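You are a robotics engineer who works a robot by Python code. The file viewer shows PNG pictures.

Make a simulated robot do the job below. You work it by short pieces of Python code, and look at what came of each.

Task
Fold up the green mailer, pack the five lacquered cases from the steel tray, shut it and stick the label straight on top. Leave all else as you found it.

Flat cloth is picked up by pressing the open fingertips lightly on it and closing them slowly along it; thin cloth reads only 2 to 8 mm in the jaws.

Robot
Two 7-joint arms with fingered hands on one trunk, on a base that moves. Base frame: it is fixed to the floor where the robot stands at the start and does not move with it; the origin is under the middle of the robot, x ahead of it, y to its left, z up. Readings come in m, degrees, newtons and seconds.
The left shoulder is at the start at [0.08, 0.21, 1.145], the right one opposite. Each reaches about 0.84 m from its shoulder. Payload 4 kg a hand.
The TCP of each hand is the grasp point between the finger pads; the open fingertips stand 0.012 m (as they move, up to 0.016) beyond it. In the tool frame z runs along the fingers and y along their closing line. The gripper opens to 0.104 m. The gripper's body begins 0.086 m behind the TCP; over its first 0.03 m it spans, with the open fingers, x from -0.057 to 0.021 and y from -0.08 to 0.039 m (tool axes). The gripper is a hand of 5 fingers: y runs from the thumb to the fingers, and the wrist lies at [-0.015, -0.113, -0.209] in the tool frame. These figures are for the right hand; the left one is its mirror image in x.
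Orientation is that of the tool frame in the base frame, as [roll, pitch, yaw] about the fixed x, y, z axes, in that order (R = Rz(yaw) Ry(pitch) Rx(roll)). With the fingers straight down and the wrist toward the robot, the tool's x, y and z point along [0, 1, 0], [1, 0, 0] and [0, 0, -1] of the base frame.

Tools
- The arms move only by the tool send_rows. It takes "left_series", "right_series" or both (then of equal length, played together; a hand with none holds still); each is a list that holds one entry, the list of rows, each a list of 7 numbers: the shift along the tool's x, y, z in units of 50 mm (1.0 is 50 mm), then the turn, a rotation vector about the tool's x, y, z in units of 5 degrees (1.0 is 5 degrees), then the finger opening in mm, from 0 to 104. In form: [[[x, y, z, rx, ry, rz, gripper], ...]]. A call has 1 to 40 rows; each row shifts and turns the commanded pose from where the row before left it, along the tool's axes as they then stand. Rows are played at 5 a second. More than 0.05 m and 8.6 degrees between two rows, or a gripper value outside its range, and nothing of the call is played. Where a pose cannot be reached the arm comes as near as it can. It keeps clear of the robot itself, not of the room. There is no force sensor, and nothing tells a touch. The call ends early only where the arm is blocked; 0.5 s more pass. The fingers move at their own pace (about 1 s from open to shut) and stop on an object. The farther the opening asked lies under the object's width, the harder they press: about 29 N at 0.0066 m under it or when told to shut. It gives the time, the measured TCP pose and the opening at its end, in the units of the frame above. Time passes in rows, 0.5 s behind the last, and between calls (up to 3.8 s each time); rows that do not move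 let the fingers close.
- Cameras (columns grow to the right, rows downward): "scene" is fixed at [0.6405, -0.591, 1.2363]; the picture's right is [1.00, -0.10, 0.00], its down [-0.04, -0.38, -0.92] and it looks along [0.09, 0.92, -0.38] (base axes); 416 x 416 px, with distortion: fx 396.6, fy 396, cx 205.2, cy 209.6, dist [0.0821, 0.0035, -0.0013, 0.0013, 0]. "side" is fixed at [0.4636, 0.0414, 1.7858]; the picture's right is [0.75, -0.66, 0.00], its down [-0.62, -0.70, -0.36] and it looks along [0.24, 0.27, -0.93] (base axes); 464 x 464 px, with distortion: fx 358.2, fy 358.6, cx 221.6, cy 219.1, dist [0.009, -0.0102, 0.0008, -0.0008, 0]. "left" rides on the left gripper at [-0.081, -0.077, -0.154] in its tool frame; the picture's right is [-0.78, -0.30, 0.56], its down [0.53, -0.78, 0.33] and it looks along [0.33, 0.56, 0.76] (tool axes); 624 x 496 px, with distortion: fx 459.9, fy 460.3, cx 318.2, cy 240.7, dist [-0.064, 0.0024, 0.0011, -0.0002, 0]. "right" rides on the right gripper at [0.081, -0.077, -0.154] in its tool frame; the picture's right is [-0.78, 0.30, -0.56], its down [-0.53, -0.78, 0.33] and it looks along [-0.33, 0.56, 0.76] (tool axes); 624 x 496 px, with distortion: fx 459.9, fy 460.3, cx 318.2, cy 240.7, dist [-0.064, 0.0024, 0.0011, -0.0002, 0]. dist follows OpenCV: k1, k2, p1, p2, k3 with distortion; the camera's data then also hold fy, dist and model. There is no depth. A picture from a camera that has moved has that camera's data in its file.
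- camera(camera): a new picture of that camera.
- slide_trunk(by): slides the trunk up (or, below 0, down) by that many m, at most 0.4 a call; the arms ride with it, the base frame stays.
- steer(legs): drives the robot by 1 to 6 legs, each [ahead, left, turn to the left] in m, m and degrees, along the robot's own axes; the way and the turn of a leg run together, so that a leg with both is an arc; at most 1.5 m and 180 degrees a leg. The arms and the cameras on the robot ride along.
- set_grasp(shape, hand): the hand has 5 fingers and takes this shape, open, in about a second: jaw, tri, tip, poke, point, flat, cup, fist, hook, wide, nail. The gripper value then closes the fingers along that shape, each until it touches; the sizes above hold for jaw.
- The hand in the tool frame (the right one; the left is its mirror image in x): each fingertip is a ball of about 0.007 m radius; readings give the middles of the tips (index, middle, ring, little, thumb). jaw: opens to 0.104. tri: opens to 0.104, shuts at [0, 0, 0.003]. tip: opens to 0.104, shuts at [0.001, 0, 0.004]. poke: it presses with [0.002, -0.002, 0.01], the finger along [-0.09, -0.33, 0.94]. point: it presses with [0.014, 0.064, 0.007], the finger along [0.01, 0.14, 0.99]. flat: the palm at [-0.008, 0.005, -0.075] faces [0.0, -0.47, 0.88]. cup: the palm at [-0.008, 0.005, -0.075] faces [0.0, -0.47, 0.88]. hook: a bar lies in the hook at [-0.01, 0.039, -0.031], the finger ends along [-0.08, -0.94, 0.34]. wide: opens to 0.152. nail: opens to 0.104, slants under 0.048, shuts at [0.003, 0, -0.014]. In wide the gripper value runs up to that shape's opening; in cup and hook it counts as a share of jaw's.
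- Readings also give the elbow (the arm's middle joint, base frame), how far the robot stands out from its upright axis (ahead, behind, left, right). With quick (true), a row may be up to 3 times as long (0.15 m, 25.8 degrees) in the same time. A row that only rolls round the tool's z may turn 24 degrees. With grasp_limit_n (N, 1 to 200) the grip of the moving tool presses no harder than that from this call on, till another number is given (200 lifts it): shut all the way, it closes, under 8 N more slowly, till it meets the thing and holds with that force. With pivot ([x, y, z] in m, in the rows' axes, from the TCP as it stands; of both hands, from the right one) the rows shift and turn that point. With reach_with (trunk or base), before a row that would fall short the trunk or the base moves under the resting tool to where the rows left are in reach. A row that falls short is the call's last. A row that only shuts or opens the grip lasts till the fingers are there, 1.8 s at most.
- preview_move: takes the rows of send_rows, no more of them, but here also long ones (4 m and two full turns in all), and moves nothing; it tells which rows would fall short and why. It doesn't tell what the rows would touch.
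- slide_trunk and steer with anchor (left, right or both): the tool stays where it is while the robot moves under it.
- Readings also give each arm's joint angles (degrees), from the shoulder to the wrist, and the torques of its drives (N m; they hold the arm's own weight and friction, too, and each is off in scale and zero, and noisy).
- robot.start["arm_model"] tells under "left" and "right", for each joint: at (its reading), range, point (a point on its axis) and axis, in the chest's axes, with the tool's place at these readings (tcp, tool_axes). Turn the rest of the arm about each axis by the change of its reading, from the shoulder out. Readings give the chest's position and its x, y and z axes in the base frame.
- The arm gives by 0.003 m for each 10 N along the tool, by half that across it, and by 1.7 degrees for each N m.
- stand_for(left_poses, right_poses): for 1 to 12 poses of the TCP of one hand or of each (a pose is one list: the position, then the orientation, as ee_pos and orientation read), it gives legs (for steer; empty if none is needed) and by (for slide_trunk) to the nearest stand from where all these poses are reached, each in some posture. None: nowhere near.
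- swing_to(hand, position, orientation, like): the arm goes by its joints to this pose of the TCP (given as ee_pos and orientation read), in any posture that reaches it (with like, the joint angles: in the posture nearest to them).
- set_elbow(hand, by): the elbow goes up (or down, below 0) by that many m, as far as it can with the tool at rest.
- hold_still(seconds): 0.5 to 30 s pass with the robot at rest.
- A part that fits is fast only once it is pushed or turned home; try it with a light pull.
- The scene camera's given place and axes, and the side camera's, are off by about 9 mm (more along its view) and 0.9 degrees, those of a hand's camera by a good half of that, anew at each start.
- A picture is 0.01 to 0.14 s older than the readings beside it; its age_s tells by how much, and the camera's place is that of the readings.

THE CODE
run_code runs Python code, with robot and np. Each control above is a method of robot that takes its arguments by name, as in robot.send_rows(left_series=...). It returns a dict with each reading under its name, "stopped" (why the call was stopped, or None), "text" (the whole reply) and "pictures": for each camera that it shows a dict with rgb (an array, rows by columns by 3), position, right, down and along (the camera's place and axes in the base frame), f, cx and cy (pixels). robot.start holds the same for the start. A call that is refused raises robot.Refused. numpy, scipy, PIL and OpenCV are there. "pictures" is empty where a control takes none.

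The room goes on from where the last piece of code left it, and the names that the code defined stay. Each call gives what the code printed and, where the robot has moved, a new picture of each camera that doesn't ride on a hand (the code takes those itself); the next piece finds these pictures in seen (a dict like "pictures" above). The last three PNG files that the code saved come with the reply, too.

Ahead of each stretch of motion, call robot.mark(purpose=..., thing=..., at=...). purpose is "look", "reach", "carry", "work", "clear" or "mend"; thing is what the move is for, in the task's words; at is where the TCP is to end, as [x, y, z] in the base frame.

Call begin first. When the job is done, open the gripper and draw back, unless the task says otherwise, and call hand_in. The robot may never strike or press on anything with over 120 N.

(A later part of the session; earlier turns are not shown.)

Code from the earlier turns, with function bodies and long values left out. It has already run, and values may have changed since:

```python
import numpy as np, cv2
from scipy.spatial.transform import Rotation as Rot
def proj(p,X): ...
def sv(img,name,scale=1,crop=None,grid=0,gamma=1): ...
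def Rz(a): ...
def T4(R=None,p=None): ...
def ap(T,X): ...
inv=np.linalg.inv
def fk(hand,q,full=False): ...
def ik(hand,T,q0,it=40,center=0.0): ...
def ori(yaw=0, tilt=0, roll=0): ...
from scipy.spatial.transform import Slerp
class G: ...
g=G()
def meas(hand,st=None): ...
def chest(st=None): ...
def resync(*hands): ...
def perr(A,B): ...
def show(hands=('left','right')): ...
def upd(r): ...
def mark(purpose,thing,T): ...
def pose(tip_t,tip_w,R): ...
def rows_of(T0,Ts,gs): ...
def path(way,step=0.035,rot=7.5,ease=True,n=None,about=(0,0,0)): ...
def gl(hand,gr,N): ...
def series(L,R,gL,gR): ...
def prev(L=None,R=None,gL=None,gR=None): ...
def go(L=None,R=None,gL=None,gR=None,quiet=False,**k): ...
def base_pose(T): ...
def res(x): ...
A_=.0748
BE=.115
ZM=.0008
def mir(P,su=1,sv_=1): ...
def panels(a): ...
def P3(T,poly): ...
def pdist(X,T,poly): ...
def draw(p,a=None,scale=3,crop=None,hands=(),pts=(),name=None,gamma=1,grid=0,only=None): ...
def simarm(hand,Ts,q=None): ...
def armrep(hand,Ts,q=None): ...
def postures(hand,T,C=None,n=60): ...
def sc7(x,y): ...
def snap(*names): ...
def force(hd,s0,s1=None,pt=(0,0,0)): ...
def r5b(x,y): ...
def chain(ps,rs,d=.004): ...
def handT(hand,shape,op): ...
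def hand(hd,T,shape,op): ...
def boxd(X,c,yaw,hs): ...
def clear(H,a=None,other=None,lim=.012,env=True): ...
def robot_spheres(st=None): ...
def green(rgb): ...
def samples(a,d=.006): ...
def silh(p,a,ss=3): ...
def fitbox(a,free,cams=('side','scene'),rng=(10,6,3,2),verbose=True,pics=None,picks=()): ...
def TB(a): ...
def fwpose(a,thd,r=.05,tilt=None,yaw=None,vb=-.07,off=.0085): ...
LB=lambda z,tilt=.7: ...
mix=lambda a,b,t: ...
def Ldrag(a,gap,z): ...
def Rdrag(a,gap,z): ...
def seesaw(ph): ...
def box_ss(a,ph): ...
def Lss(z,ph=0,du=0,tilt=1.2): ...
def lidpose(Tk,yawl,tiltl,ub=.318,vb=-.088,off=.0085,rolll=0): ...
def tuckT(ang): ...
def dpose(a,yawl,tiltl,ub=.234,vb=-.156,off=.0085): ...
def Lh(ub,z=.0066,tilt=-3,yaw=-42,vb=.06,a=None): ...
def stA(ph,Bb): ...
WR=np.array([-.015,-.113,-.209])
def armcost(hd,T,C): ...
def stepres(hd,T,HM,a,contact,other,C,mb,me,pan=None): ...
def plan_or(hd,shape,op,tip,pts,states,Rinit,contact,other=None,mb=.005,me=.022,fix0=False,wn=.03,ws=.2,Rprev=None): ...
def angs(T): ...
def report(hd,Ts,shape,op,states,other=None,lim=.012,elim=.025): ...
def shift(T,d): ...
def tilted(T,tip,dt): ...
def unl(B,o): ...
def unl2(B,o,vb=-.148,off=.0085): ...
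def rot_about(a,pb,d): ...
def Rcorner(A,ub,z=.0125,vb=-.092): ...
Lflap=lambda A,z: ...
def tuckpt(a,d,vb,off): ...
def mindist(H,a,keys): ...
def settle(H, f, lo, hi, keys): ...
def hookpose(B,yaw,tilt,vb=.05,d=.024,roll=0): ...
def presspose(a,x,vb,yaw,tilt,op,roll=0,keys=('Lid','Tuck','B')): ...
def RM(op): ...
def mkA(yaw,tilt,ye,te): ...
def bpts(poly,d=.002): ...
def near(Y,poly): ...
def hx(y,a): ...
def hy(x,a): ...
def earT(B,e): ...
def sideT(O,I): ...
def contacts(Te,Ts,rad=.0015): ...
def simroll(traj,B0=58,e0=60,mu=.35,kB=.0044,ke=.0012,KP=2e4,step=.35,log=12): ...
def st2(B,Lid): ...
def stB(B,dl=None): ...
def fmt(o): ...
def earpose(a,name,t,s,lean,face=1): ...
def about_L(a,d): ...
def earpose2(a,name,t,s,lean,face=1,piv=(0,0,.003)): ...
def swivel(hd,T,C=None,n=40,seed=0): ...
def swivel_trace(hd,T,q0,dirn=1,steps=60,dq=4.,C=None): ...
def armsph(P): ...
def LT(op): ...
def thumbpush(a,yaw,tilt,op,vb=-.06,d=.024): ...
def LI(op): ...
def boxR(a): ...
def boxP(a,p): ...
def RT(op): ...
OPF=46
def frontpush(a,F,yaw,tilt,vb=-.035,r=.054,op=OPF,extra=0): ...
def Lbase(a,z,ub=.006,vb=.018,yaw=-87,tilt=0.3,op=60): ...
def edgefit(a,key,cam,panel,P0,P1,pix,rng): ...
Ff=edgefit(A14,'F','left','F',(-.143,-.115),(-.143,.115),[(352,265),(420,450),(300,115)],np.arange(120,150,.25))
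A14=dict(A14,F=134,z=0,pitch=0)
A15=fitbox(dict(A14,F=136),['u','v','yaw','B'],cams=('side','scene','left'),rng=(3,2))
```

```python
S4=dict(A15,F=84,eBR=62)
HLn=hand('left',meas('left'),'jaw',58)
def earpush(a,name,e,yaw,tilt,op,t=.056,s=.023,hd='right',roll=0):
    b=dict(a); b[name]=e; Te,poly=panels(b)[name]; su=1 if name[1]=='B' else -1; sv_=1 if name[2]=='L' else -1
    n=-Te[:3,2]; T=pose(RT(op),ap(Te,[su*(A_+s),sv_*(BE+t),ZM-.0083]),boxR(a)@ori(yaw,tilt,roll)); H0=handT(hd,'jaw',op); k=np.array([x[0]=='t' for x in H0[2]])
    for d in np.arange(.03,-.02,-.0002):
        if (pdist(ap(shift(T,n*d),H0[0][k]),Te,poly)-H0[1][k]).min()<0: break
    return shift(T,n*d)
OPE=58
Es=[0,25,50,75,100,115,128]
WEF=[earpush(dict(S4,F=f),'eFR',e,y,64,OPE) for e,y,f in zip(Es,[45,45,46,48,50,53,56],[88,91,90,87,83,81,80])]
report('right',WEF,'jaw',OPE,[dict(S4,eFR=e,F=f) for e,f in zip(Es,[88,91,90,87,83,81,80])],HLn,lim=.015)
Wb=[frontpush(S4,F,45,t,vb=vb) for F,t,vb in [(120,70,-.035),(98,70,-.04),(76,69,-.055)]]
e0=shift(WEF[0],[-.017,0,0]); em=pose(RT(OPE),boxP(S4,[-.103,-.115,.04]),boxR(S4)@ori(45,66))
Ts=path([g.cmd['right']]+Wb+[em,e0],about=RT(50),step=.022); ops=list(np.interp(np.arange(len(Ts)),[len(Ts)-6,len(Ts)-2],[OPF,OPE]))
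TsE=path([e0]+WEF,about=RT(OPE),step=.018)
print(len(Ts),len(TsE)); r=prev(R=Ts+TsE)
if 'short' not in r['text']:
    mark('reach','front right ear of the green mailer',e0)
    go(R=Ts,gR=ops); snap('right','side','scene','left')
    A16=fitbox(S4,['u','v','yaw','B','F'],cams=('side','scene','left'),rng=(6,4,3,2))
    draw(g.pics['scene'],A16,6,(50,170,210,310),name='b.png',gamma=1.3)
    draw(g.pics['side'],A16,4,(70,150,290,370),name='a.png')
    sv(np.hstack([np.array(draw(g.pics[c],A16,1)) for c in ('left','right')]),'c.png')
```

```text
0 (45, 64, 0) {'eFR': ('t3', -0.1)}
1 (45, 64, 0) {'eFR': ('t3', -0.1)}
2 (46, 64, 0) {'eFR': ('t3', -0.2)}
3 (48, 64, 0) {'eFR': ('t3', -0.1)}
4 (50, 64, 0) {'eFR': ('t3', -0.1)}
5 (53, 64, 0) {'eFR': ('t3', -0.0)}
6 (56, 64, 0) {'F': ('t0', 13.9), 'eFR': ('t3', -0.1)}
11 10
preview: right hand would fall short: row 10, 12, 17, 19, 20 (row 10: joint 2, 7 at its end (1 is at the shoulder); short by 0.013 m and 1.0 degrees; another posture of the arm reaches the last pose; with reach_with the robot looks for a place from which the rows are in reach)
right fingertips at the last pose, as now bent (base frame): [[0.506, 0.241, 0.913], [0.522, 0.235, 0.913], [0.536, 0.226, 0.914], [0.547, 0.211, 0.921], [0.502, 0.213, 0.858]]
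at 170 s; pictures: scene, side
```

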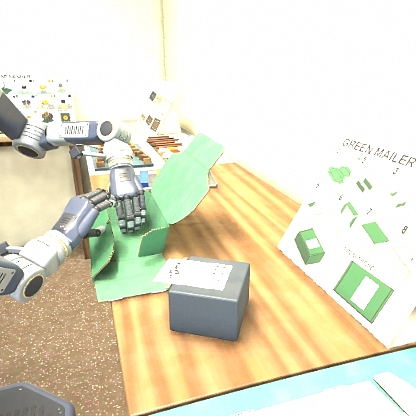

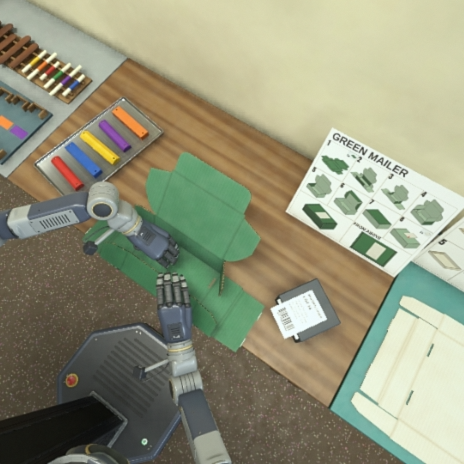

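```python
def bestmargin(hd,T,q0):
    q,e,m=ik(hd,inv(chest())@T,q0,40,center=.05)
    return q,e,m
q0=np.array(g.st['right_joint angles'])
def rolled(yaw,tilt,spin): return ori(yaw,tilt)@Rz(spin)
for nm,p in [('ear0',ap(e0,RT(OPE))),('ear128',ap(WEF[-1],RT(OPE))),('flap0',boxP(S4,[-.066,-.245,-.012]))]:
    print(nm)
    for yaw,tilt,spin in [(45,64,0),(45,64,25),(45,64,50),(45,45,0),(45,45,30),(30,64,30),(30,80,45),(15,85,60),(0,90,90),(60,50,0),(60,35,0),(75,30,0)]:
        T=pose(RT(OPE),p,rolled(yaw,tilt,spin)); q=q0; 
        for Tt in path([g.cmd['right'],T]): q,e,m=ik('right',inv(chest())@Tt,q,14,center=.05)
        print('  ',(yaw,tilt,spin),q.round(0),round(e,4),round(m),'y',T[:3,1].round(2),'elbow',ap(chest(),fk('right',q,True)[1][3]).round(2))
```

```text
ear0
   (45, 64, 0) [ -95.  -66.   17.   92. -133.  -73.  172.] 0.0157 0 y [0.31 0.31 0.9 ] elbow [-0.47 -0.49  0.29]
   (45, 64, 25) [-106.  -66.    7.   96. -105.  -84.  172.] 0.0237 0 y [ 0.58 -0.02  0.81] elbow [-0.41 -0.48  0.29]
   (45, 64, 50) [-101.  -66.    7.  103.  -93.  -79.  172.] 0.0776 0 y [ 0.74 -0.34  0.58] elbow [-0.44 -0.49  0.29]
   (45, 45, 0) [ -86.  -66.   26.  108. -135.  -40.  172.] 0.0621 0 y [0.5  0.5  0.71] elbow [-0.51 -0.49  0.29]
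   (45, 45, 30) [ -76.  -66.   24.  112. -114.  -34.  172.] 0.0214 0 y [0.79 0.08 0.61] elbow [-0.56 -0.48  0.29]
   (30, 64, 30) [ -81.  -60.   10.  101. -109.  -73.  172.] 0.0 0 y [ 0.58 -0.24  0.78] elbow [-0.53 -0.47  0.26]
   (30, 80, 45) [-101.  -52.    4.   90.  -94. -103.  172.] 0.0765 0 y [ 0.46 -0.55  0.7 ] elbow [-0.44 -0.45  0.22]
   (15, 85, 60) [ -86.  -40.    3.   90.  -91. -105.  172.] 0.0989 0 y [ 0.27 -0.83  0.5 ] elbow [-0.5  -0.42  0.18]
   (0, 90, 90) [-49. -31.  -9.  94. -90. -95. 172.] 0.1839 0 y [ 0. -1.  0.] elbow [-0.59 -0.34  0.15]
   (60, 50, 0) [-106.  -66.   20.   99. -133.  -61.  172.] 0.1085 0 y [0.32 0.56 0.77] elbow [-0.41 -0.48  0.29]
   (60, 35, 0) [-101.  -66.   29.  112. -132.  -34.  172.] 0.1505 0 y [0.41 0.71 0.57] elbow [-0.44 -0.49  0.29]
   (75, 30, 0) [-107.  -66.   31.  113. -136.  -34.  172.] 0.1999 0 y [0.22 0.84 0.5 ] elbow [-0.41 -0.48  0.29]
ear128
   (45, 64, 0) [-101.  -57.   33.   94. -131.  -53.  171.] 0.0 1 y [0.31 0.31 0.9 ] elbow [-0.45 -0.47  0.24]
   (45, 64, 25) [-101.  -55.   28.   97. -110.  -57.  172.] 0.006 0 y [ 0.58 -0.02  0.81] elbow [-0.45 -0.46  0.24]
   (45, 64, 50) [-94. -51.  27. 102. -93. -53. 172.] 0.0171 0 y [ 0.74 -0.34  0.58] elbow [-0.48 -0.45  0.22]
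   (45, 45, 0) [ -97.  -59.   41.  107. -124.  -20.  165.] 0.0 7 y [0.5  0.5  0.71] elbow [-0.47 -0.47  0.25]
   (45, 45, 30) [ -54.  -35.   32.  111. -110.    3.  148.] 0.0 24 y [0.79 0.08 0.61] elbow [-0.6  -0.36  0.16]
   (30, 64, 30) [ -73.  -40.   21.  100. -112.  -49.  161.] 0.0 11 y [ 0.58 -0.24  0.78] elbow [-0.55 -0.41  0.18]
   (30, 80, 45) [-101.  -39.   22.   89.  -98.  -84.  172.] 0.0312 0 y [ 0.46 -0.55  0.7 ] elbow [-0.45 -0.41  0.17]
   (15, 85, 60) [-93. -25.  19.  85. -93. -94. 172.] 0.0467 0 y [ 0.27 -0.83  0.5 ] elbow [-0.48 -0.36  0.13]
   (0, 90, 90) [-44. -12. -13.  84. -90. -94. 172.] 0.1346 0 y [ 0. -1.  0.] elbow [-0.54 -0.27  0.11]
   (60, 50, 0) [-107.  -66.   37.   99. -130.  -40.  172.] 0.0495 0 y [0.32 0.56 0.77] elbow [-0.41 -0.48  0.29]
   (60, 35, 0) [-107.  -66.   46.  108. -123.  -14.  172.] 0.0407 0 y [0.41 0.71 0.57] elbow [-0.42 -0.48  0.29]
   (75, 30, 0) [-107.  -66.   46.  108. -125.  -14.  172.] 0.118 0 y [0.22 0.84 0.5 ] elbow [-0.42 -0.48  0.29]
flap0
   (45, 64, 0) [-107.  -66.   10.   74. -119.  -90.  172.] 0.0373 0 y [0.31 0.31 0.9 ] elbow [-0.41 -0.48  0.29]
   (45, 64, 25) [-107.  -66.    7.   82. -102.  -88.  172.] 0.0923 0 y [ 0.58 -0.02  0.81] elbow [-0.4  -0.48  0.29]
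   (45, 64, 50) [-102.  -66.   10.   91.  -92.  -77.  172.] 0.1455 0 y [ 0.74 -0.34  0.58] elbow [-0.43 -0.49  0.29]
   (45, 45, 0) [-101.  -66.   20.   92. -124.  -59.  172.] 0.1006 0 y [0.5  0.5  0.71] elbow [-0.44 -0.49  0.29]
   (45, 45, 30) [ -93.  -66.   22.   99. -105.  -50.  172.] 0.0724 0 y [0.79 0.08 0.61] elbow [-0.48 -0.49  0.29]
   (30, 64, 30) [-102.  -64.    8.   88.  -93.  -87.  172.] 0.0616 0 y [ 0.58 -0.24  0.78] elbow [-0.43 -0.48  0.28]
   (30, 80, 45) [-100.  -55.    8.   79.  -91.  -99.  172.] 0.1557 0 y [ 0.46 -0.55  0.7 ] elbow [-0.44 -0.46  0.24]
   (15, 85, 60) [-82. -45.  12.  82. -91. -94. 172.] 0.1675 0 y [ 0.27 -0.83  0.5 ] elbow [-0.52 -0.43  0.2 ]
   (0, 90, 90) [-44. -33.   6.  89. -93. -76. 172.] 0.2178 0 y [ 0. -1.  0.] elbow [-0.61 -0.33  0.15]
   (60, 50, 0) [-107.  -66.   16.   81. -130.  -74.  172.] 0.0975 0 y [0.32 0.56 0.77] elbow [-0.41 -0.48  0.29]
   (60, 35, 0) [-107.  -66.   23.   96. -129.  -51.  172.] 0.1686 0 y [0.41 0.71 0.57] elbow [-0.41 -0.48  0.29]
   (75, 30, 0) [-107.  -66.   26.   96. -138.  -48.  172.] 0.1957 0 y [0.22 0.84 0.5 ] elbow [-0.41 -0.48  0.29]
at 170 s; pictures: none, as the robot has not moved
```

```python
def earpush(a,name,e,R,op,t=.056,s=.023,hd='right'):
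    b=dict(a); b[name]=e; Te,poly=panels(b)[name]; su=1 if name[1]=='B' else -1; sv_=1 if name[2]=='L' else -1
    n=-Te[:3,2]; T=pose(RT(op),ap(Te,[su*(A_+s),sv_*(BE+t),ZM-.0083]),boxR(a)@R); H0=handT(hd,'jaw',op); k=np.array([x[0]=='t' for x in H0[2]])
    for d in np.arange(.03,-.02,-.0002):
        if (pdist(ap(shift(T,n*d),H0[0][k]),Te,poly)-H0[1][k]).min()<0: break
    return shift(T,n*d)
def follow(hd,Ts,q):
    mm=1e9; ee=0
    for Tt in Ts:
        q,e,m=ik(hd,inv(chest())@Tt,q,14,center=.05); mm=min(mm,m); ee=max(ee,e)
    return q,round(ee,4),round(mm)
for o0 in [(20,64,0),(20,55,0),(10,60,0),(25,70,0),(10,50,0)]:
  for o1,op in [((45,50,5),70),((45,45,15),78),((40,55,0),66)]:
    Rs=Slerp([0,1],Rot.from_matrix([rolled(*o0),rolled(*o1)])); fr=[0,.05,.2,.45,.75,.9,1]; Ff=[88,91,90,87,83,81,80]
    W=[earpush(dict(S4,F=f),'eFR',e,Rs(t).as_matrix(),op) for e,t,f in zip(Es,fr,Ff)]
    Wb=[frontpush(S4,F,y,t,vb=vb) for F,y,t,vb in [(120,42,69,-.035),(98,37,68,-.04),(76,32,66,-.055)]]
    e0=shift(W[0],[-.017,0,0]); Ts=path([g.cmd['right']]+Wb+[e0],about=RT(50),step=.022)
    qa,ea,ma=follow('right',Ts,q0); qb,eb,mb=follow('right',path([e0]+W,step=.018),qa)
    cl={}
    for T,e,f in zip(W,Es,Ff):
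        for k,v in clear(hand('right',T,'jaw',op),dict(S4,eFR=e,F=f),HLn,lim=.012).items():
            if k!='eFR' and (k not in cl or v[-1]<cl[k][-1]): cl[k]=v
    print(o0,o1,op,'|',qa.round(0),ea,ma,'|',qb.round(0),eb,mb,cl)
```

```text
(20, 64, 0) (45, 50, 5) 70 | [ -75.  -59.   12.  101. -124.  -67.  152.] 0.0 7 | [ -95.  -57.   39.  105. -123.  -27.  167.] 0.0 5 {}
(20, 64, 0) (45, 45, 15) 78 | [ -75.  -59.   12.  102. -124.  -66.  152.] 0.0 7 | [ -84.  -49.   42.  110. -110.  -11.  155.] 0.0 7 {}
(20, 64, 0) (40, 55, 0) 66 | [ -75.  -59.   11.  101. -124.  -67.  152.] 0.0 7 | [ -92.  -55.   35.  103. -127.  -35.  163.] 0.0 8 {'F': ('t0', 3.8)}
(20, 55, 0) (45, 50, 5) 70 | [ -69.  -61.   14.  109. -122.  -51.  150.] 0.0 5 | [ -95.  -58.   39.  105. -122.  -28.  166.] 0.0 5 {}
(20, 55, 0) (45, 45, 15) 78 | [ -69.  -61.   15.  109. -122.  -50.  150.] 0.0 5 | [ -85.  -50.   42.  110. -108.  -12.  153.] 0.0 5 {}
(20, 55, 0) (40, 55, 0) 66 | [ -69.  -61.   14.  108. -122.  -51.  150.] 0.0 5 | [ -93.  -55.   35.  103. -126.  -35.  162.] 0.0 5 {'F': ('t0', 3.8)}
(10, 60, 0) (45, 50, 5) 70 | [ -63.  -55.    8.  106. -121.  -60.  142.] 0.0 9 | [ -96.  -58.   39.  105. -121.  -28.  166.] 0.0 6 {}
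(10, 60, 0) (45, 45, 15) 78 | [ -62.  -55.    9.  107. -121.  -59.  142.] 0.0 9 | [ -86.  -50.   42.  110. -107.  -13.  152.] 0.0 12 {}
(10, 60, 0) (40, 55, 0) 66 | [ -63.  -55.    8.  106. -121.  -60.  142.] 0.0 9 | [ -93.  -55.   35.  103. -125.  -35.  162.] 0.0 10 {'F': ('t0', 3.8)}
(25, 70, 0) (45, 50, 5) 70 | [ -81.  -58.   12.   95. -127.  -76.  157.] 0.0 8 | [ -94.  -57.   39.  105. -124.  -27.  167.] 0.0 4 {}
(25, 70, 0) (45, 45, 15) 78 | [ -81.  -59.   12.   96. -127.  -75.  157.] 0.0 7 | [ -83.  -48.   42.  110. -113.  -10.  157.] 0.0 8 {}
(25, 70, 0) (40, 55, 0) 66 | [ -82.  -58.   12.   94. -127.  -76.  158.] 0.0 8 | [ -91.  -54.   36.  103. -128.  -34.  164.] 0.0 7 {'F': ('t0', 3.8)}
(10, 50, 0) (45, 50, 5) 70 | [ -52.  -56.   11.  114. -117.  -40.  137.] 0.0 9 | [ -96.  -58.   39.  105. -121.  -28.  165.] 0.0 7 {}
(10, 50, 0) (45, 45, 15) 78 | [ -52.  -56.   11.  115. -117.  -39.  137.] 0.0 9 | [ -87.  -50.   42.  110. -105.  -13.  151.] 0.0 11 {}
(10, 50, 0) (40, 55, 0) 66 | [ -53.  -56.   11.  114. -117.  -41.  137.] 0.0 9 | [ -94.  -55.   35.  103. -125.  -36.  162.] 0.0 10 {'F': ('t0', 3.8)}
at 170 s; pictures: none, as the robot has not moved
```

```python
OPE=78; o0,o1=(14,60,0),(45,45,15)
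Rs=Slerp([0,1],Rot.from_matrix([rolled(*o0),rolled(*o1)]))
WEF=[earpush(dict(S4,F=f),'eFR',e,Rs(t).as_matrix(),OPE) for e,t,f in zip(Es,fr,Ff)]
FB=[(120,42,69,-.035),(98,36,67,-.04),(76,30,65,-.055)]
Wb=[frontpush(S4,F,y,t,vb=vb) for F,y,t,vb in FB]
e0=shift(WEF[0],[-.018,0,0])
# splined on the thumb tip while the jaw opens
def thumbpath(Ts_,ops_,step=.022,rot=7.5,n=None):
    way=[T@T4(None,RT(o)) for T,o in zip(Ts_,ops_)]; P=path(way,step=step,rot=rot,n=n)
    s=np.r_[0,np.cumsum([np.linalg.norm(b[:3,3]-a[:3,3]) for a,b in zip(way,way[1:])])]; s2=np.cumsum([np.linalg.norm(b[:3,3]-a[:3,3]) for a,b in zip([way[0]]+P,P)])
    o=np.interp(s2/s2[-1],s/s[-1],ops_); return [T@T4(None,-RT(x)) for T,x in zip(P,o)],[float(x) for x in o]
em=pose(RT(66),boxP(S4,[-.104,-.115,.04]),boxR(S4)@ori(21,62))
Ts,ops=thumbpath([g.cmd['right']]+Wb+[em,e0],[OPF]*4+[66,OPE])
TsE=path([e0]+WEF,about=RT(OPE),step=.018)
print(len(Ts),len(TsE)); r=prev(R=Ts+TsE)
if 'short' not in r['text']:
    mark('reach','front right ear of the green mailer',e0)
    go(R=Ts,gR=ops); snap('right','side','scene','left')
    A16=fitbox(S4,['u','v','yaw','B','F'],cams=('side','scene','left'),rng=(6,4,3,2))
    draw(g.pics['scene'],A16,6,(50,170,210,310),name='b.png',gamma=1.3)
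    draw(g.pics['side'],A16,4,(70,150,290,370),name='a.png')
    sv(np.hstack([np.array(draw(g.pics[c],A16,1)) for c in ('left','right')]),'c.png')
```

```text
11 11
preview: every row is in reach
right fingertips at the last pose, as now bent (base frame): [[0.541, 0.249, 0.906], [0.553, 0.238, 0.903], [0.563, 0.225, 0.903], [0.572, 0.208, 0.91], [0.51, 0.218, 0.864]]
t 172.3 stopped None chest [-0.561  0.002  0.394]
right tcp [-0.2231 -0.1807  0.0652] err [-0.3 -0.8 -0.3] [ 0.1 -0.1  0.3] gap 0.0808 q [-70.3, -58.5, 10.1, 106.5, -118.5, -62.3, 144.4] elbow [-0.575 -0.455  0.254]
   tips [[-0.1991, -0.1685, 0.1015], [-0.1961, -0.1846, 0.1023], [-0.1944, -0.2028, 0.105], [-0.2012, -0.2197, 0.1127], [-0.2436, -0.1859, 0.0229]]
   tool tips [[0.006, 0.0445, 0.0046], [-0.0103, 0.0447, 0.0033], [-0.0284, 0.0457, -0.0005], [-0.0431, 0.0471, -0.0136], [-0.0001, -0.0472, 0.0027]] tau [0.61, -3.99, 0.93, 5.44, -0.71, -0.93, -0.2]
fit {'u': (-140.4, 0.2), 'v': (-14.0, 0.2), 'yaw': (-0.3, 0.1), 'B': (72.8, 0.1), 'F': (83.4, 0.3)} [('side', 268, 0.94), ('scene', 166, 1.0), ('left', 28, 1.1)]
at 172 s; pictures: scene, side, b.png, a.png, c.png
```

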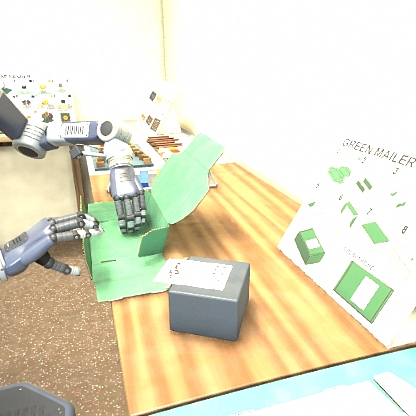

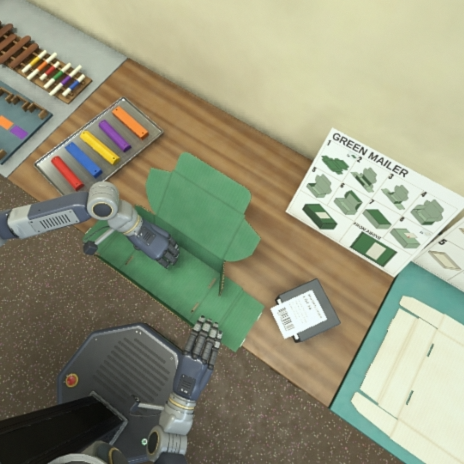

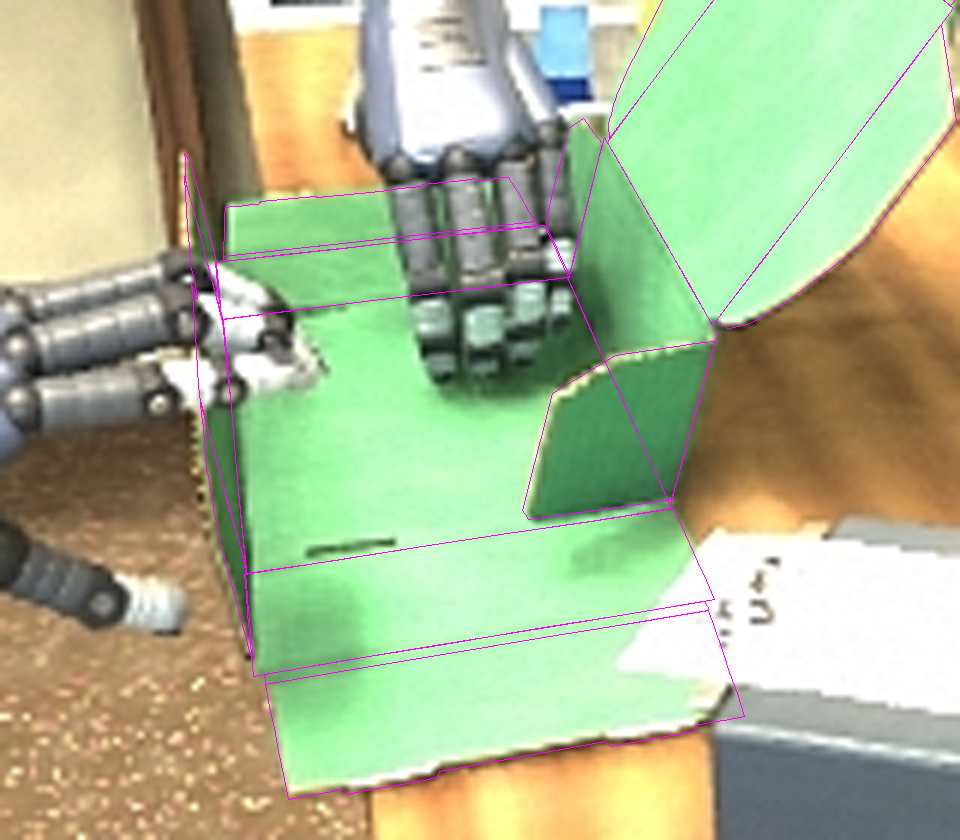

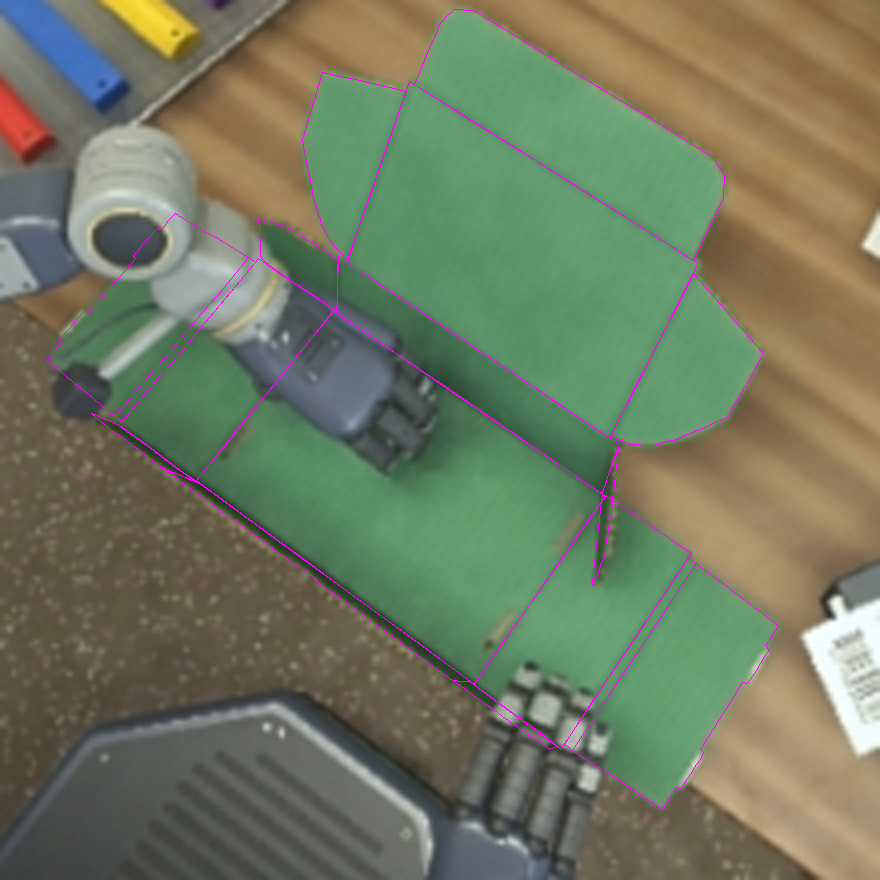

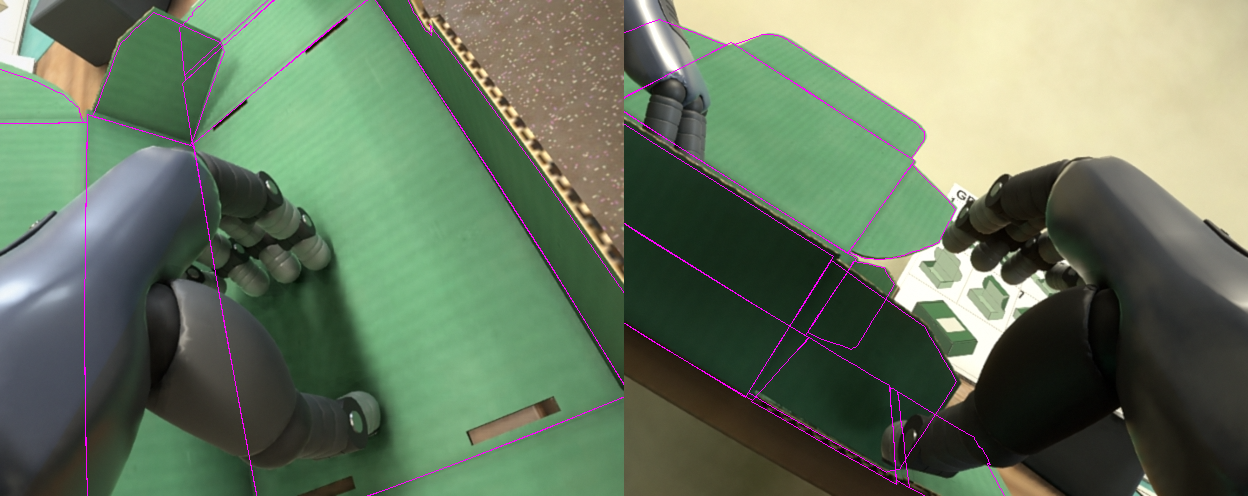

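```python
print(edgefit(A16,'F','left','F',(-.143,-.115),(-.143,.115),[(500,113),(560,190),(620,267)],np.arange(70,92,.25)))
S4=dict(A16,F=81)
Ff=[86,91,90,86,80,78,77]
WEF=[earpush(dict(S4,F=f),'eFR',e,Rs(t).as_matrix(),OPE) for e,t,f in zip(Es,fr,Ff)]
TsE=path([g.cmd['right']]+WEF,about=RT(OPE),step=.018)
r=prev(R=TsE)
if 'short' not in r['text']:
    mark('work','front right ear of the green mailer',TsE[-1])
    go(R=TsE); snap('right','side','scene','left')
    A17=fitbox(dict(S4,eFR=126,F=77),['u','v','yaw','B','F'],cams=('side','scene','left'),rng=(4,3,2))
    draw(g.pics['scene'],A17,6,(50,170,210,310),name='b.png',gamma=1.3)
    sv(np.hstack([np.array(draw(g.pics[c],A17,1)) for c in ('left','right')]),'c.png')
```

```text
(np.float64(82.0), np.float64(2.69))
preview: every row is in reach
right fingertips at the last pose, as now bent (base frame): [[0.549, 0.256, 0.918], [0.561, 0.244, 0.915], [0.572, 0.231, 0.916], [0.578, 0.213, 0.924], [0.499, 0.21, 0.855]]
t 174.9 stopped None chest [-0.561  0.002  0.394]
right tcp [-0.1422 -0.089   0.0694] err [ 0.8 -1.1  1.2] [-0.  -0.2  0. ] gap 0.0776 q [-88.6, -53.4, 41.4, 110.7, -101.1, -16.1, 149.0] elbow [-0.504 -0.457  0.227]
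   tips [[-0.1136, -0.0686, 0.0978], [-0.1038, -0.082, 0.0964], [-0.0964, -0.0988, 0.096], [-0.094, -0.1169, 0.1035], [-0.1713, -0.1025, 0.0359]]
   tool tips [[0.006, 0.0445, 0.0046], [-0.0106, 0.0461, 0.0038], [-0.0284, 0.0457, -0.0005], [-0.0431, 0.0471, -0.0136], [-0.001, -0.0463, 0.0022]] tau [-0.2, -4.09, 2.05, 5.85, -0.39, -0.96, -0.1]
fit {'u': (-140.3, 0.2), 'v': (-14.0, 0.2), 'yaw': (-0.3, 0.1), 'B': (72.8, 0.1), 'F': (76.6, 0.3)} [('side', 243, 0.53), ('scene', 159, 0.98), ('left', 11, 1.09)]
at 175 s; pictures: scene, side, b.png, c.png
```

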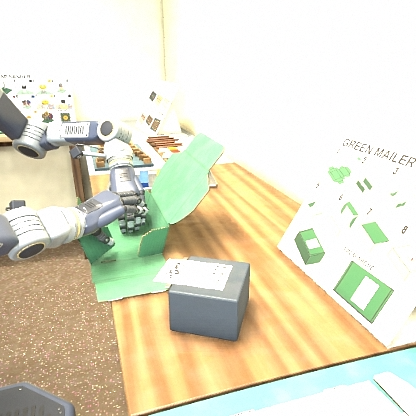

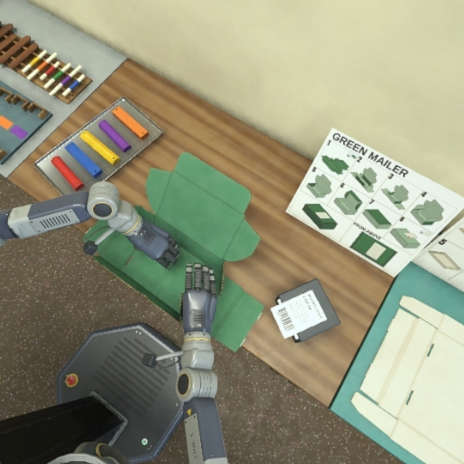

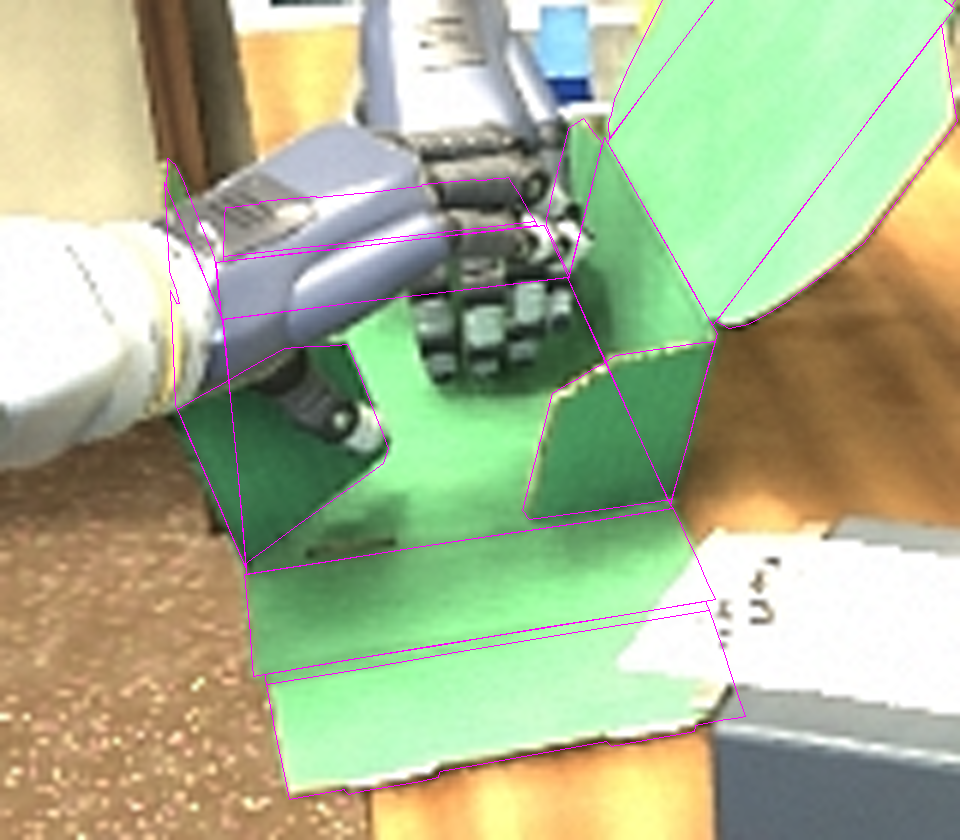

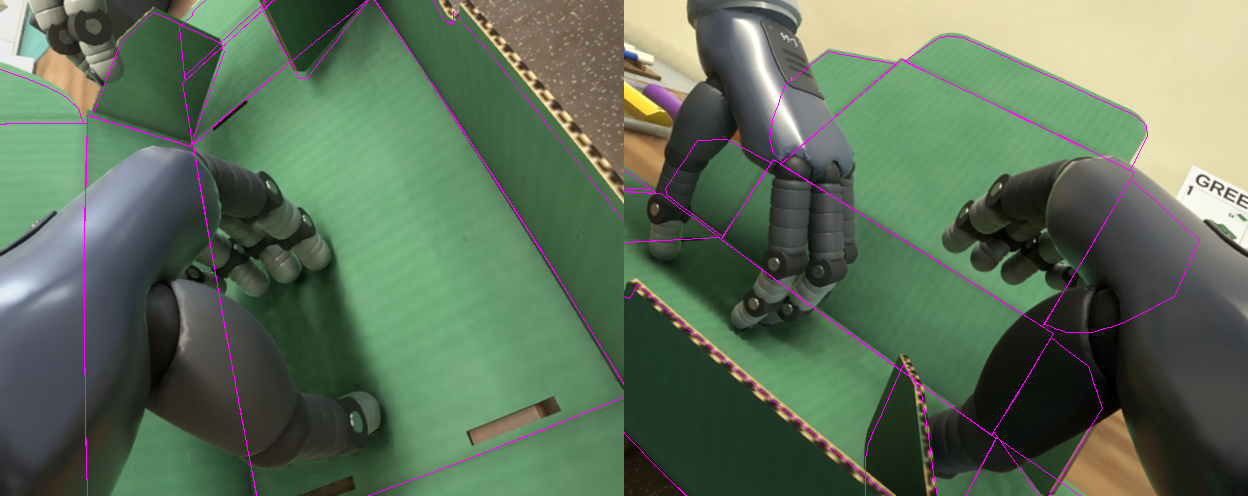

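```python
S5=dict(A17,F=79,eFR=66,eBR=62,B=73)
def sidepose(a,sd,O,I,ub,r,R,op,hd=None,extra=0):
    hd=hd or ('right' if sd=='R' else 'left'); s=1 if sd=='L' else -1
    b=dict(a); b['O'+sd]=O; b['I'+sd]=I; Ti,poly=panels(b)['I'+sd]; n=-Ti[:3,2]
    T=pose(RT(op),ap(Ti,[ub,s*(.194+r),ZM-.0083]),boxR(a)@R); H0=handT(hd,'jaw',op); k=np.array([x[0]=='t' for x in H0[2]])
    for d in np.arange(.03,-.02,-.0002):
        if (pdist(ap(shift(T,n*d),H0[0][k]),Ti,poly)-H0[1][k]).min()<0: break
    for e in ('eF','eB'): b[e+sd]=max(b[e+sd],float(np.interp(O,[30,45,60,75,90],[60,70,78,84,89.5])))
    return shift(T,n*(d-extra)),b
def fit_op(a,sd,O,I,ub,r,R,gap=0.,hd=None):
    hd=hd or ('right' if sd=='R' else 'left')
    for op in np.arange(104,-1,-1.):
        T,b=sidepose(a,sd,O,I,ub,r,R,op,hd); H=hand(hd,T,'jaw',op); k=np.array([x[0] in 'imrl' for x in H[2]]); pn=panels(b)
        if min((pdist(H[0][k],*pn[p+sd])-H[1][k]).min() for p in 'OM')<gap: return op
    return 0.
WAY=[(0,0,-.0595,.05,rolled(3,82,60),70),(12,8,-.0595,.05,rolled(2,80,68),70),(30,12,-.045,.05,rolled(0,75,82),70),(60,12,-.025,.05,ori(-90,-3,62),72),(90,12,-.008,.05,ori(-90,-5,50),76),(92,45,-.002,.05,ori(-90,-8,44),80),(91,75,0,.05,ori(-90,-13,41),None),(90,100,0,.05,ori(-90,-18,38),None),(90,125,0,.048,ori(-90,-18,35),None),(90,150,0,.046,ori(-90,-10,32),None),(90,176,0,.044,ori(-90,-3,30),None)]
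WS=[];SS=[];OS=[]
for O,I,ub,r_,R,op in WAY:
    if op is None: op=fit_op(S5,'R',O,I,ub,r_,R,gap=.012 if I<90 else .0005)
    T,b=sidepose(S5,'R',O,I,ub,r_,R,op); WS.append(T); SS.append(b); OS.append(op)
print(OS); report('right',WS,'jaw',OS,SS,HLn,lim=.012)
for T in (WS[0],WS[4],WS[7],WS[-1]):
    print('wrist',ap(T,WR).round(2),[(q.round(0).tolist(),round(m),el.round(2).tolist()) for q,m,el in swivel('right',T,n=16) if q[5]>0 and m>15][:3])
```

```text
[70, 70, 70, 72, 76, 80, np.float64(56.0), np.float64(52.0), np.float64(46.0), np.float64(30.0), np.float64(11.0)]
0 (-11, 74, 59) {'IR': ('t3', -0.1), 'table': ('t3', 3.6)}
1 (-22, 65, 66) {'IR': ('t3', -0.0)}
2 (-62, 27, 73) {'IR': ('t2', -0.1)}
3 (-90, -3, 62) {'IR': ('t2', -0.0)}
4 (-90, -5, 50) {'IR': ('t3', -0.1)}
5 (-90, -8, 44) {'IR': ('t3', -0.0)}
6 (-90, -13, 41) {'OR': ('m3', 11.1), 'MR': ('m3', 11.1), 'IR': ('t3', -0.1)}
7 (-90, -18, 38) {'eFR': ('r3', 4.6), 'eBR': ('i3', 2.4), 'OR': ('m3', -0.1), 'MR': ('i3', 4.8), 'IR': ('t3', -0.2)}
8 (-90, -18, 35) {'eFR': ('r3', 4.5), 'eBR': ('i3', 2.3), 'OR': ('i3', -0.1), 'IR': ('t3', -0.2)}
9 (-90, -10, 32) {'base': ('r3', 11.3), 'F': ('palm', 11.0), 'eFR': ('m3', 2.6), 'eBR': ('i3', 2.1), 'OR': ('i3', -0.3), 'MR': ('palm', 10.3), 'IR': ('t3', -0.1)}
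10 (-90, -3, 30) {'base': ('r3', 9.0), 'F': ('palm', 8.8), 'eFR': ('m3', 2.7), 'eBR': ('i3', 3.2), 'OR': ('i3', 0.3), 'MR': ('palm', 9.1), 'IR': ('t3', -0.1)}
wrist [-0.42 -0.22 -0.03] [([-38.0, -34.0, 9.0, 82.0, 64.0, 73.0, 21.0], 32, [-0.63, -0.32, 0.16]), ([-26.0, -34.0, 6.0, 82.0, 55.0, 67.0, 24.0], 32, [-0.65, -0.29, 0.15]), ([-6.0, -33.0, 2.0, 82.0, 39.0, 59.0, 33.0], 33, [-0.66, -0.23, 0.15])]
wrist [-0.32 -0.08  0.25] []
wrist [-0.29 -0.07  0.24] []
wrist [-0.26 -0.03  0.21] []
at 175 s; pictures: none, as the robot has not moved
```

```python
def follow_rep(hd,Ts,q,every=1):
    C=chest()
    for i,Tt in enumerate(Ts):
        q,e,m=ik(hd,inv(C)@Tt,q,20,center=.05)
        if i%every==0: print(i,q.round(0),round(e,4),round(m),ap(C,fk(hd,q,True)[1][3]).round(2))
    return q
Tp,op_=thumbpath(WS,OS,step=.018); print(len(Tp))
qs=np.array([-26.,-34,6,82,55,67,24])
follow_rep('right',Tp,qs,2);
# a straight-wrist pose for the swing
q1=np.array(g.st['right_joint angles'])
for p,o in [([-.165,-.175,.06],(45,38,15)),([-.165,-.175,.06],(40,32,15)),([-.18,-.19,.06],(35,30,15)),([-.18,-.19,.06],(25,32,20)),([-.2,-.2,.06],(20,28,25))]:
    T=pose(RT(74),p,rolled(*o)); q,e,m=follow('right',path([g.cmd['right'],T]),q1); print(p,o,q.round(0),e,m,clear(hand('right',T,'jaw',74),S5,lim=.04))
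```

```text
23
0 [-24. -35.   6.  85.  56.  65.  24.] 0.0 31 [-0.65 -0.28  0.16]
2 [-19. -38.   3.  96.  64.  58.  19.] 0.0 28 [-0.67 -0.28  0.17]
4 [-10. -38.  -4. 108.  79.  51.   4.] 0.0 28 [-0.68 -0.25  0.17]
6 [ -3. -37. -10. 118.  95.  49. -17.] 0.0 29 [-0.68 -0.22  0.16]
8 [  2. -32. -20. 125. 109.  57. -37.] 0.0 22 [-0.66 -0.21  0.15]
10 [  5. -23. -30. 126. 115.  70. -49.] 0.0 21 [-0.62 -0.21  0.13]
12 [ 11. -13. -44. 125. 118.  85. -56.] 0.0 22 [-0.56 -0.21  0.1 ]
14 [ 19.  -2. -58. 121. 126.  99. -57.] 0.0 16 [-0.51 -0.22  0.09]
16 [ 16.   3. -59. 117. 136. 102. -54.] 0.0 13 [-0.48 -0.23  0.09]
18 [ 21.  -1. -57. 115. 143.  94. -57.] 0.0 21 [-0.5  -0.22  0.09]
20 [ 15.   5. -57. 108. 142. 104. -52.] 0.0 11 [-0.47 -0.23  0.09]
22 [  3.   8. -47. 103. 139. 109. -51.] 0.0 6 [-0.46 -0.23  0.09]
[-0.165, -0.175, 0.06] (45, 38, 15) [ -87.  -66.   50.  114. -107.   -7.  167.] 0.0049 0 {'eFR': ('t3', 9.3), 'eBR': ('m3', 30.0)}
[-0.165, -0.175, 0.06] (40, 32, 15) [ -44.  -24.   50.  118. -120.   44.  144.] 0.0 16 {'eFR': ('t3', 9.3), 'eBR': ('m3', 22.4)}
[-0.18, -0.19, 0.06] (35, 30, 15) [ -28.  -23.   39.  122. -126.   47.  145.] 0.0 17 {'eFR': ('t3', 28.3), 'eBR': ('i3', 26.3)}
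[-0.18, -0.19, 0.06] (25, 32, 20) [  16.  -24.    0.  125. -139.   43.  147.] 0.0 18 {'eFR': ('t3', 28.4), 'eBR': ('i3', 34.5)}
[-0.2, -0.2, 0.06] (20, 28, 25) [-68. -52.  40. 129. -21. -40.  74.] 0.0 12 {}
at 175 s; pictures: none, as the robot has not moved
```

```python
Wb=[earpush(dict(S4,F=79),'eFR',e,rolled(*o),OPE) for e,o in [(105,(42,45,15)),(80,(38,44,16)),(62,(35,43,17))]]
Tend=pose(RT(74),[-.205,-.215,.075],rolled(32,39,18))
Ts=path([g.cmd['right']]+Wb+[Tend],about=RT(OPE),step=.025)
follow_rep('right',Ts,q1); print(clear(hand('right',Tend,'jaw',74),S5,lim=.08))
r=prev(R=Ts)
if 'short' not in r['text']:
    upd(robot.hold_still(seconds=3.5))
    mark('clear','front right ear of the green mailer',Tend)
    go(R=Ts,gR=[78]*(len(Ts)-3)+[74]); snap('right','side','scene','left')
    A18=fitbox(S5,['u','v','yaw','B','F','eFR','eBR'],cams=('side','scene','left'),rng=(4,3,2))
    draw(g.pics['scene'],A18,6,(50,170,210,310),name='b.png',gamma=1.3)
    sv(np.hstack([np.array(draw(g.pics[c],A18,1)) for c in ('left','right')]),'c.png')
```

```text
0 [ -86.  -51.   42.  110. -103.  -14.  149.] 0.0 15 [-0.51 -0.45  0.22]
1 [ -83.  -52.   42.  110. -104.  -14.  151.] 0.0 14 [-0.52 -0.45  0.22]
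2 [ -76.  -51.   41.  112. -103.  -11.  149.] 0.0 15 [-0.55 -0.44  0.22]
3 [ -68.  -51.   39.  113. -103.   -9.  147.] 0.0 15 [-0.59 -0.43  0.22]
4 [ -67.  -55.   39.  115. -102.   -9.  148.] 0.0 11 [-0.59 -0.44  0.23]
5 [ -63.  -57.   40.  119. -100.   -6.  148.] 0.0 9 [-0.61 -0.44  0.24]
6 [-57. -57.  42. 122. -96.   0. 143.] 0.0 9 [-0.64 -0.42  0.24]
7 [-47. -52.  44. 123. -98.  12. 140.] 0.0 14 [-0.66 -0.38  0.22]
{'eFR': ('t3', 61.4), 'eBR': ('i3', 67.6), 'OR': ('t3', 67.9), 'MR': ('t3', 67.0), 'IR': ('t3', 66.6), 'table': ('t3', 69.1), 'label': ('l3', 78.9)}
preview: every row is in reach
right fingertips at the last pose, as now bent (base frame): [[0.558, 0.125, 0.95], [0.567, 0.111, 0.948], [0.574, 0.095, 0.947], [0.576, 0.076, 0.956], [0.493, 0.091, 0.895]]
t 180.6 stopped None chest [-0.561  0.002  0.394]
right tcp [-0.169  -0.2112  0.1042] err [ 1.9 -1.2  0.2] [ 0.2 -0.3  0.1] gap 0.0762 q [-57.9, -60.6, 43.3, 123.1, -109.1, -0.6, 159.1] elbow [-0.638 -0.43   0.26 ]
   tips [[-0.1343, -0.1986, 0.1281], [-0.1286, -0.2141, 0.1259], [-0.1265, -0.2319, 0.1254], [-0.1264, -0.2499, 0.1348], [-0.2027, -0.2154, 0.0753]]
   tool tips [[0.006, 0.0433, 0.0043], [-0.0106, 0.0445, 0.0039], [-0.028, 0.0436, -0.0006], [-0.043, 0.047, -0.0139], [0.0006, -0.0445, 0.0028]] tau [0.41, -4.54, 2.51, 5.28, 0.04, -1.03, -0.12]
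fit {'u': (-140.1, 0.2), 'v': (-13.0, 0.3), 'yaw': (-0.4, 0.1), 'B': (72.8, 0.1), 'F': (76.4, 0.3), 'eFR': (82.1, 7.1), 'eBR': (61.6, 1.9)} [('side', 253, 0.52), ('scene', 160, 1.01), ('left', 14, 1.26)]
at 181 s; pictures: scene, side, b.png, c.png
```

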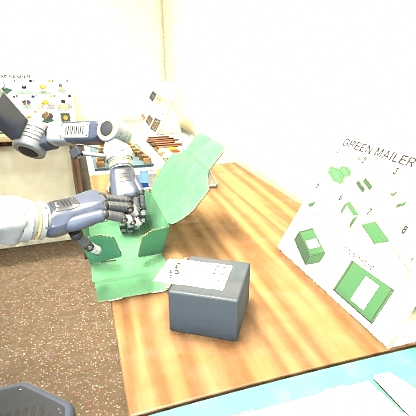

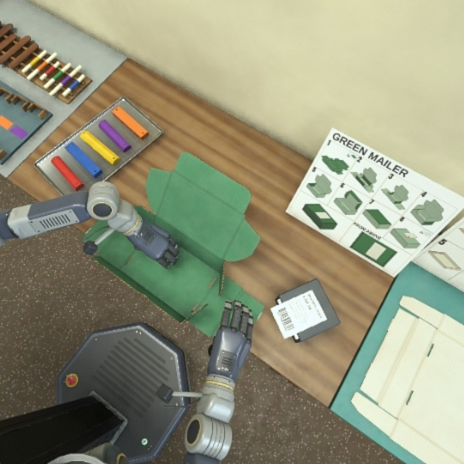

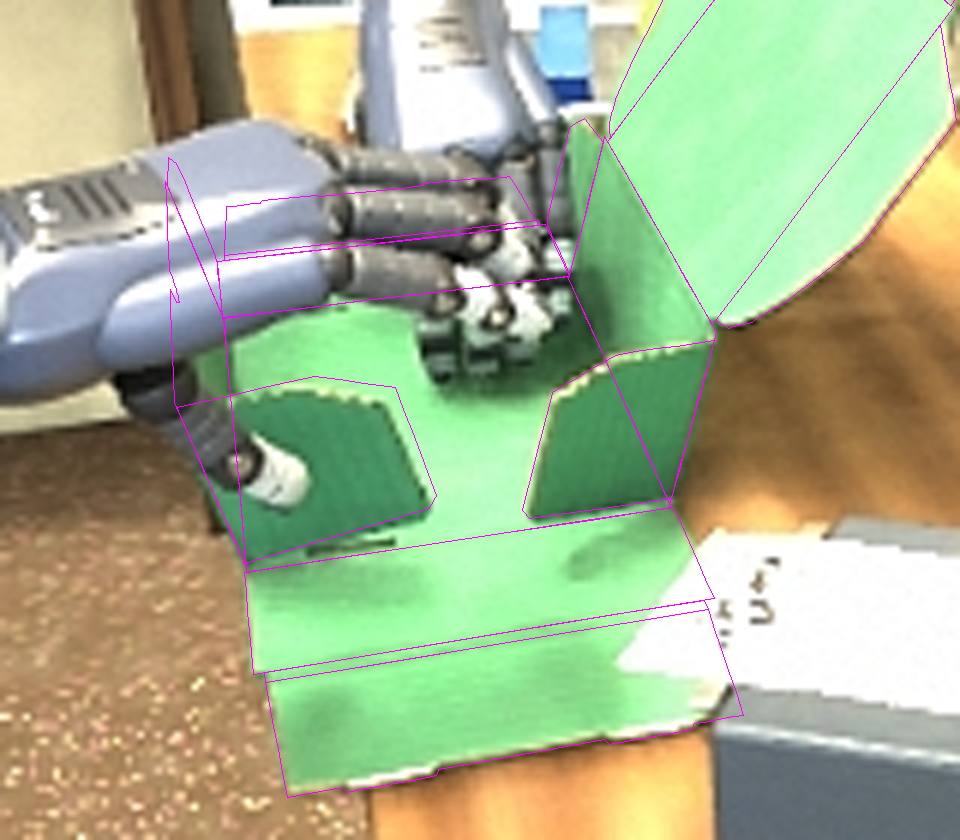

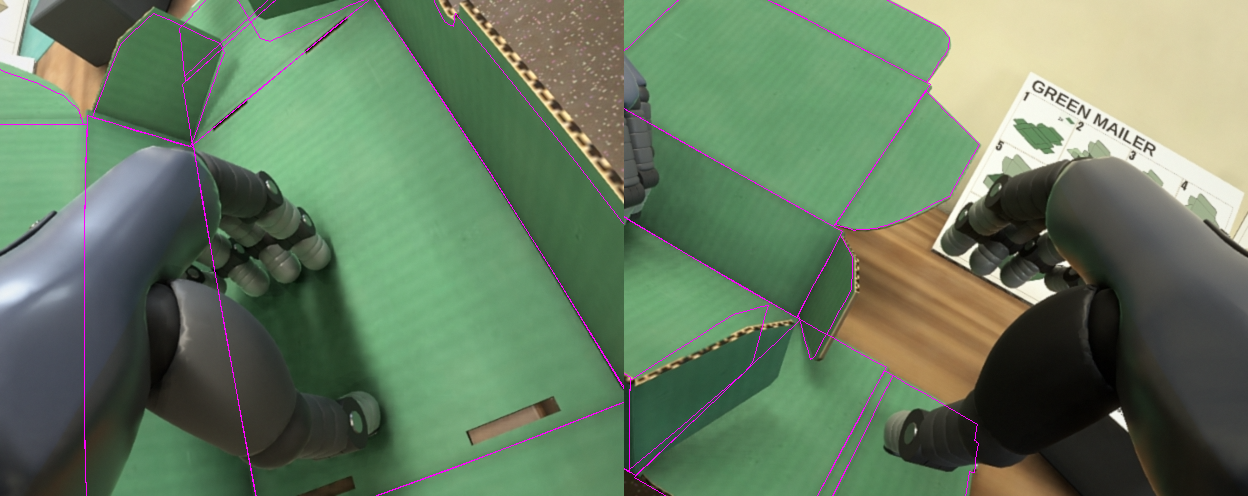

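```python
q=np.array(g.st['right_joint angles']); like=q.copy(); like[4]=45; like[6]=q[4]+q[6]-45; like[5]=1
C=chest(); dev=[np.linalg.norm((C@fk('right',q+(like-q)*t))[:3,3]-(C@fk('right',q))[:3,3]) for t in np.linspace(0,1,11)]; print(np.round(dev,4))
p,o=base_pose(g.cmd['right'])
mark('reach','right side flap of the green mailer',WS[0])
r=upd(robot.swing_to(hand='right',position=p,orientation=o,like=[float(x) for x in like])); print(r['stopped']); show()
snap('side','scene','left','right')
```

```text
[0.     0.0009 0.0016 0.0021 0.0025 0.0027 0.0028 0.0027 0.0024 0.0022
 0.0022]
None
t 184.2 stopped None chest [-0.561  0.002  0.394]
left tcp [-0.1293  0.041   0.0131] err [ 0.9 -0.8  9.8] [ 0.5 -0.3  0. ] gap 0.0575 q [40.2, 45.0, -80.0, 88.1, 71.6, -70.4, -49.9] elbow [-0.334  0.363  0.183]
   tips [[-0.1342, 0.0078, 0.01], [-0.117, 0.0049, 0.0097], [-0.1008, 0.005, 0.0134], [-0.0858, 0.0024, 0.0252], [-0.1306, 0.0774, 0.01]]
   tool tips [[-0.0061, 0.033, 0.003], [0.011, 0.0365, 0.0033], [0.0272, 0.0369, -0.0003], [0.0421, 0.04, -0.012], [0.0, -0.0365, 0.0032]] tau [-0.47, 3.97, -1.85, -1.16, -1.02, -0.61, -0.24]
right tcp [-0.17   -0.2118  0.1041] err [ 0.8 -1.7  0.1] [ 0.2 -0.3  0.1] gap 0.0761 q [-57.8, -60.6, 43.1, 123.1, -109.0, -0.7, 158.8] elbow [-0.638 -0.43   0.26 ]
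   tips [[-0.1354, -0.1992, 0.128], [-0.1297, -0.2146, 0.1258], [-0.1275, -0.2325, 0.1253], [-0.1275, -0.2505, 0.1347], [-0.2037, -0.2169, 0.0748]]
   tool tips [[0.006, 0.0433, 0.0043], [-0.0106, 0.0445, 0.0039], [-0.028, 0.0436, -0.0006], [-0.043, 0.047, -0.0139], [-0.0003, -0.0449, 0.0029]] tau [0.62, -3.87, 2.27, 5.42, -0.06, -0.96, -0.18]
at 184 s; pictures: scene, side
```

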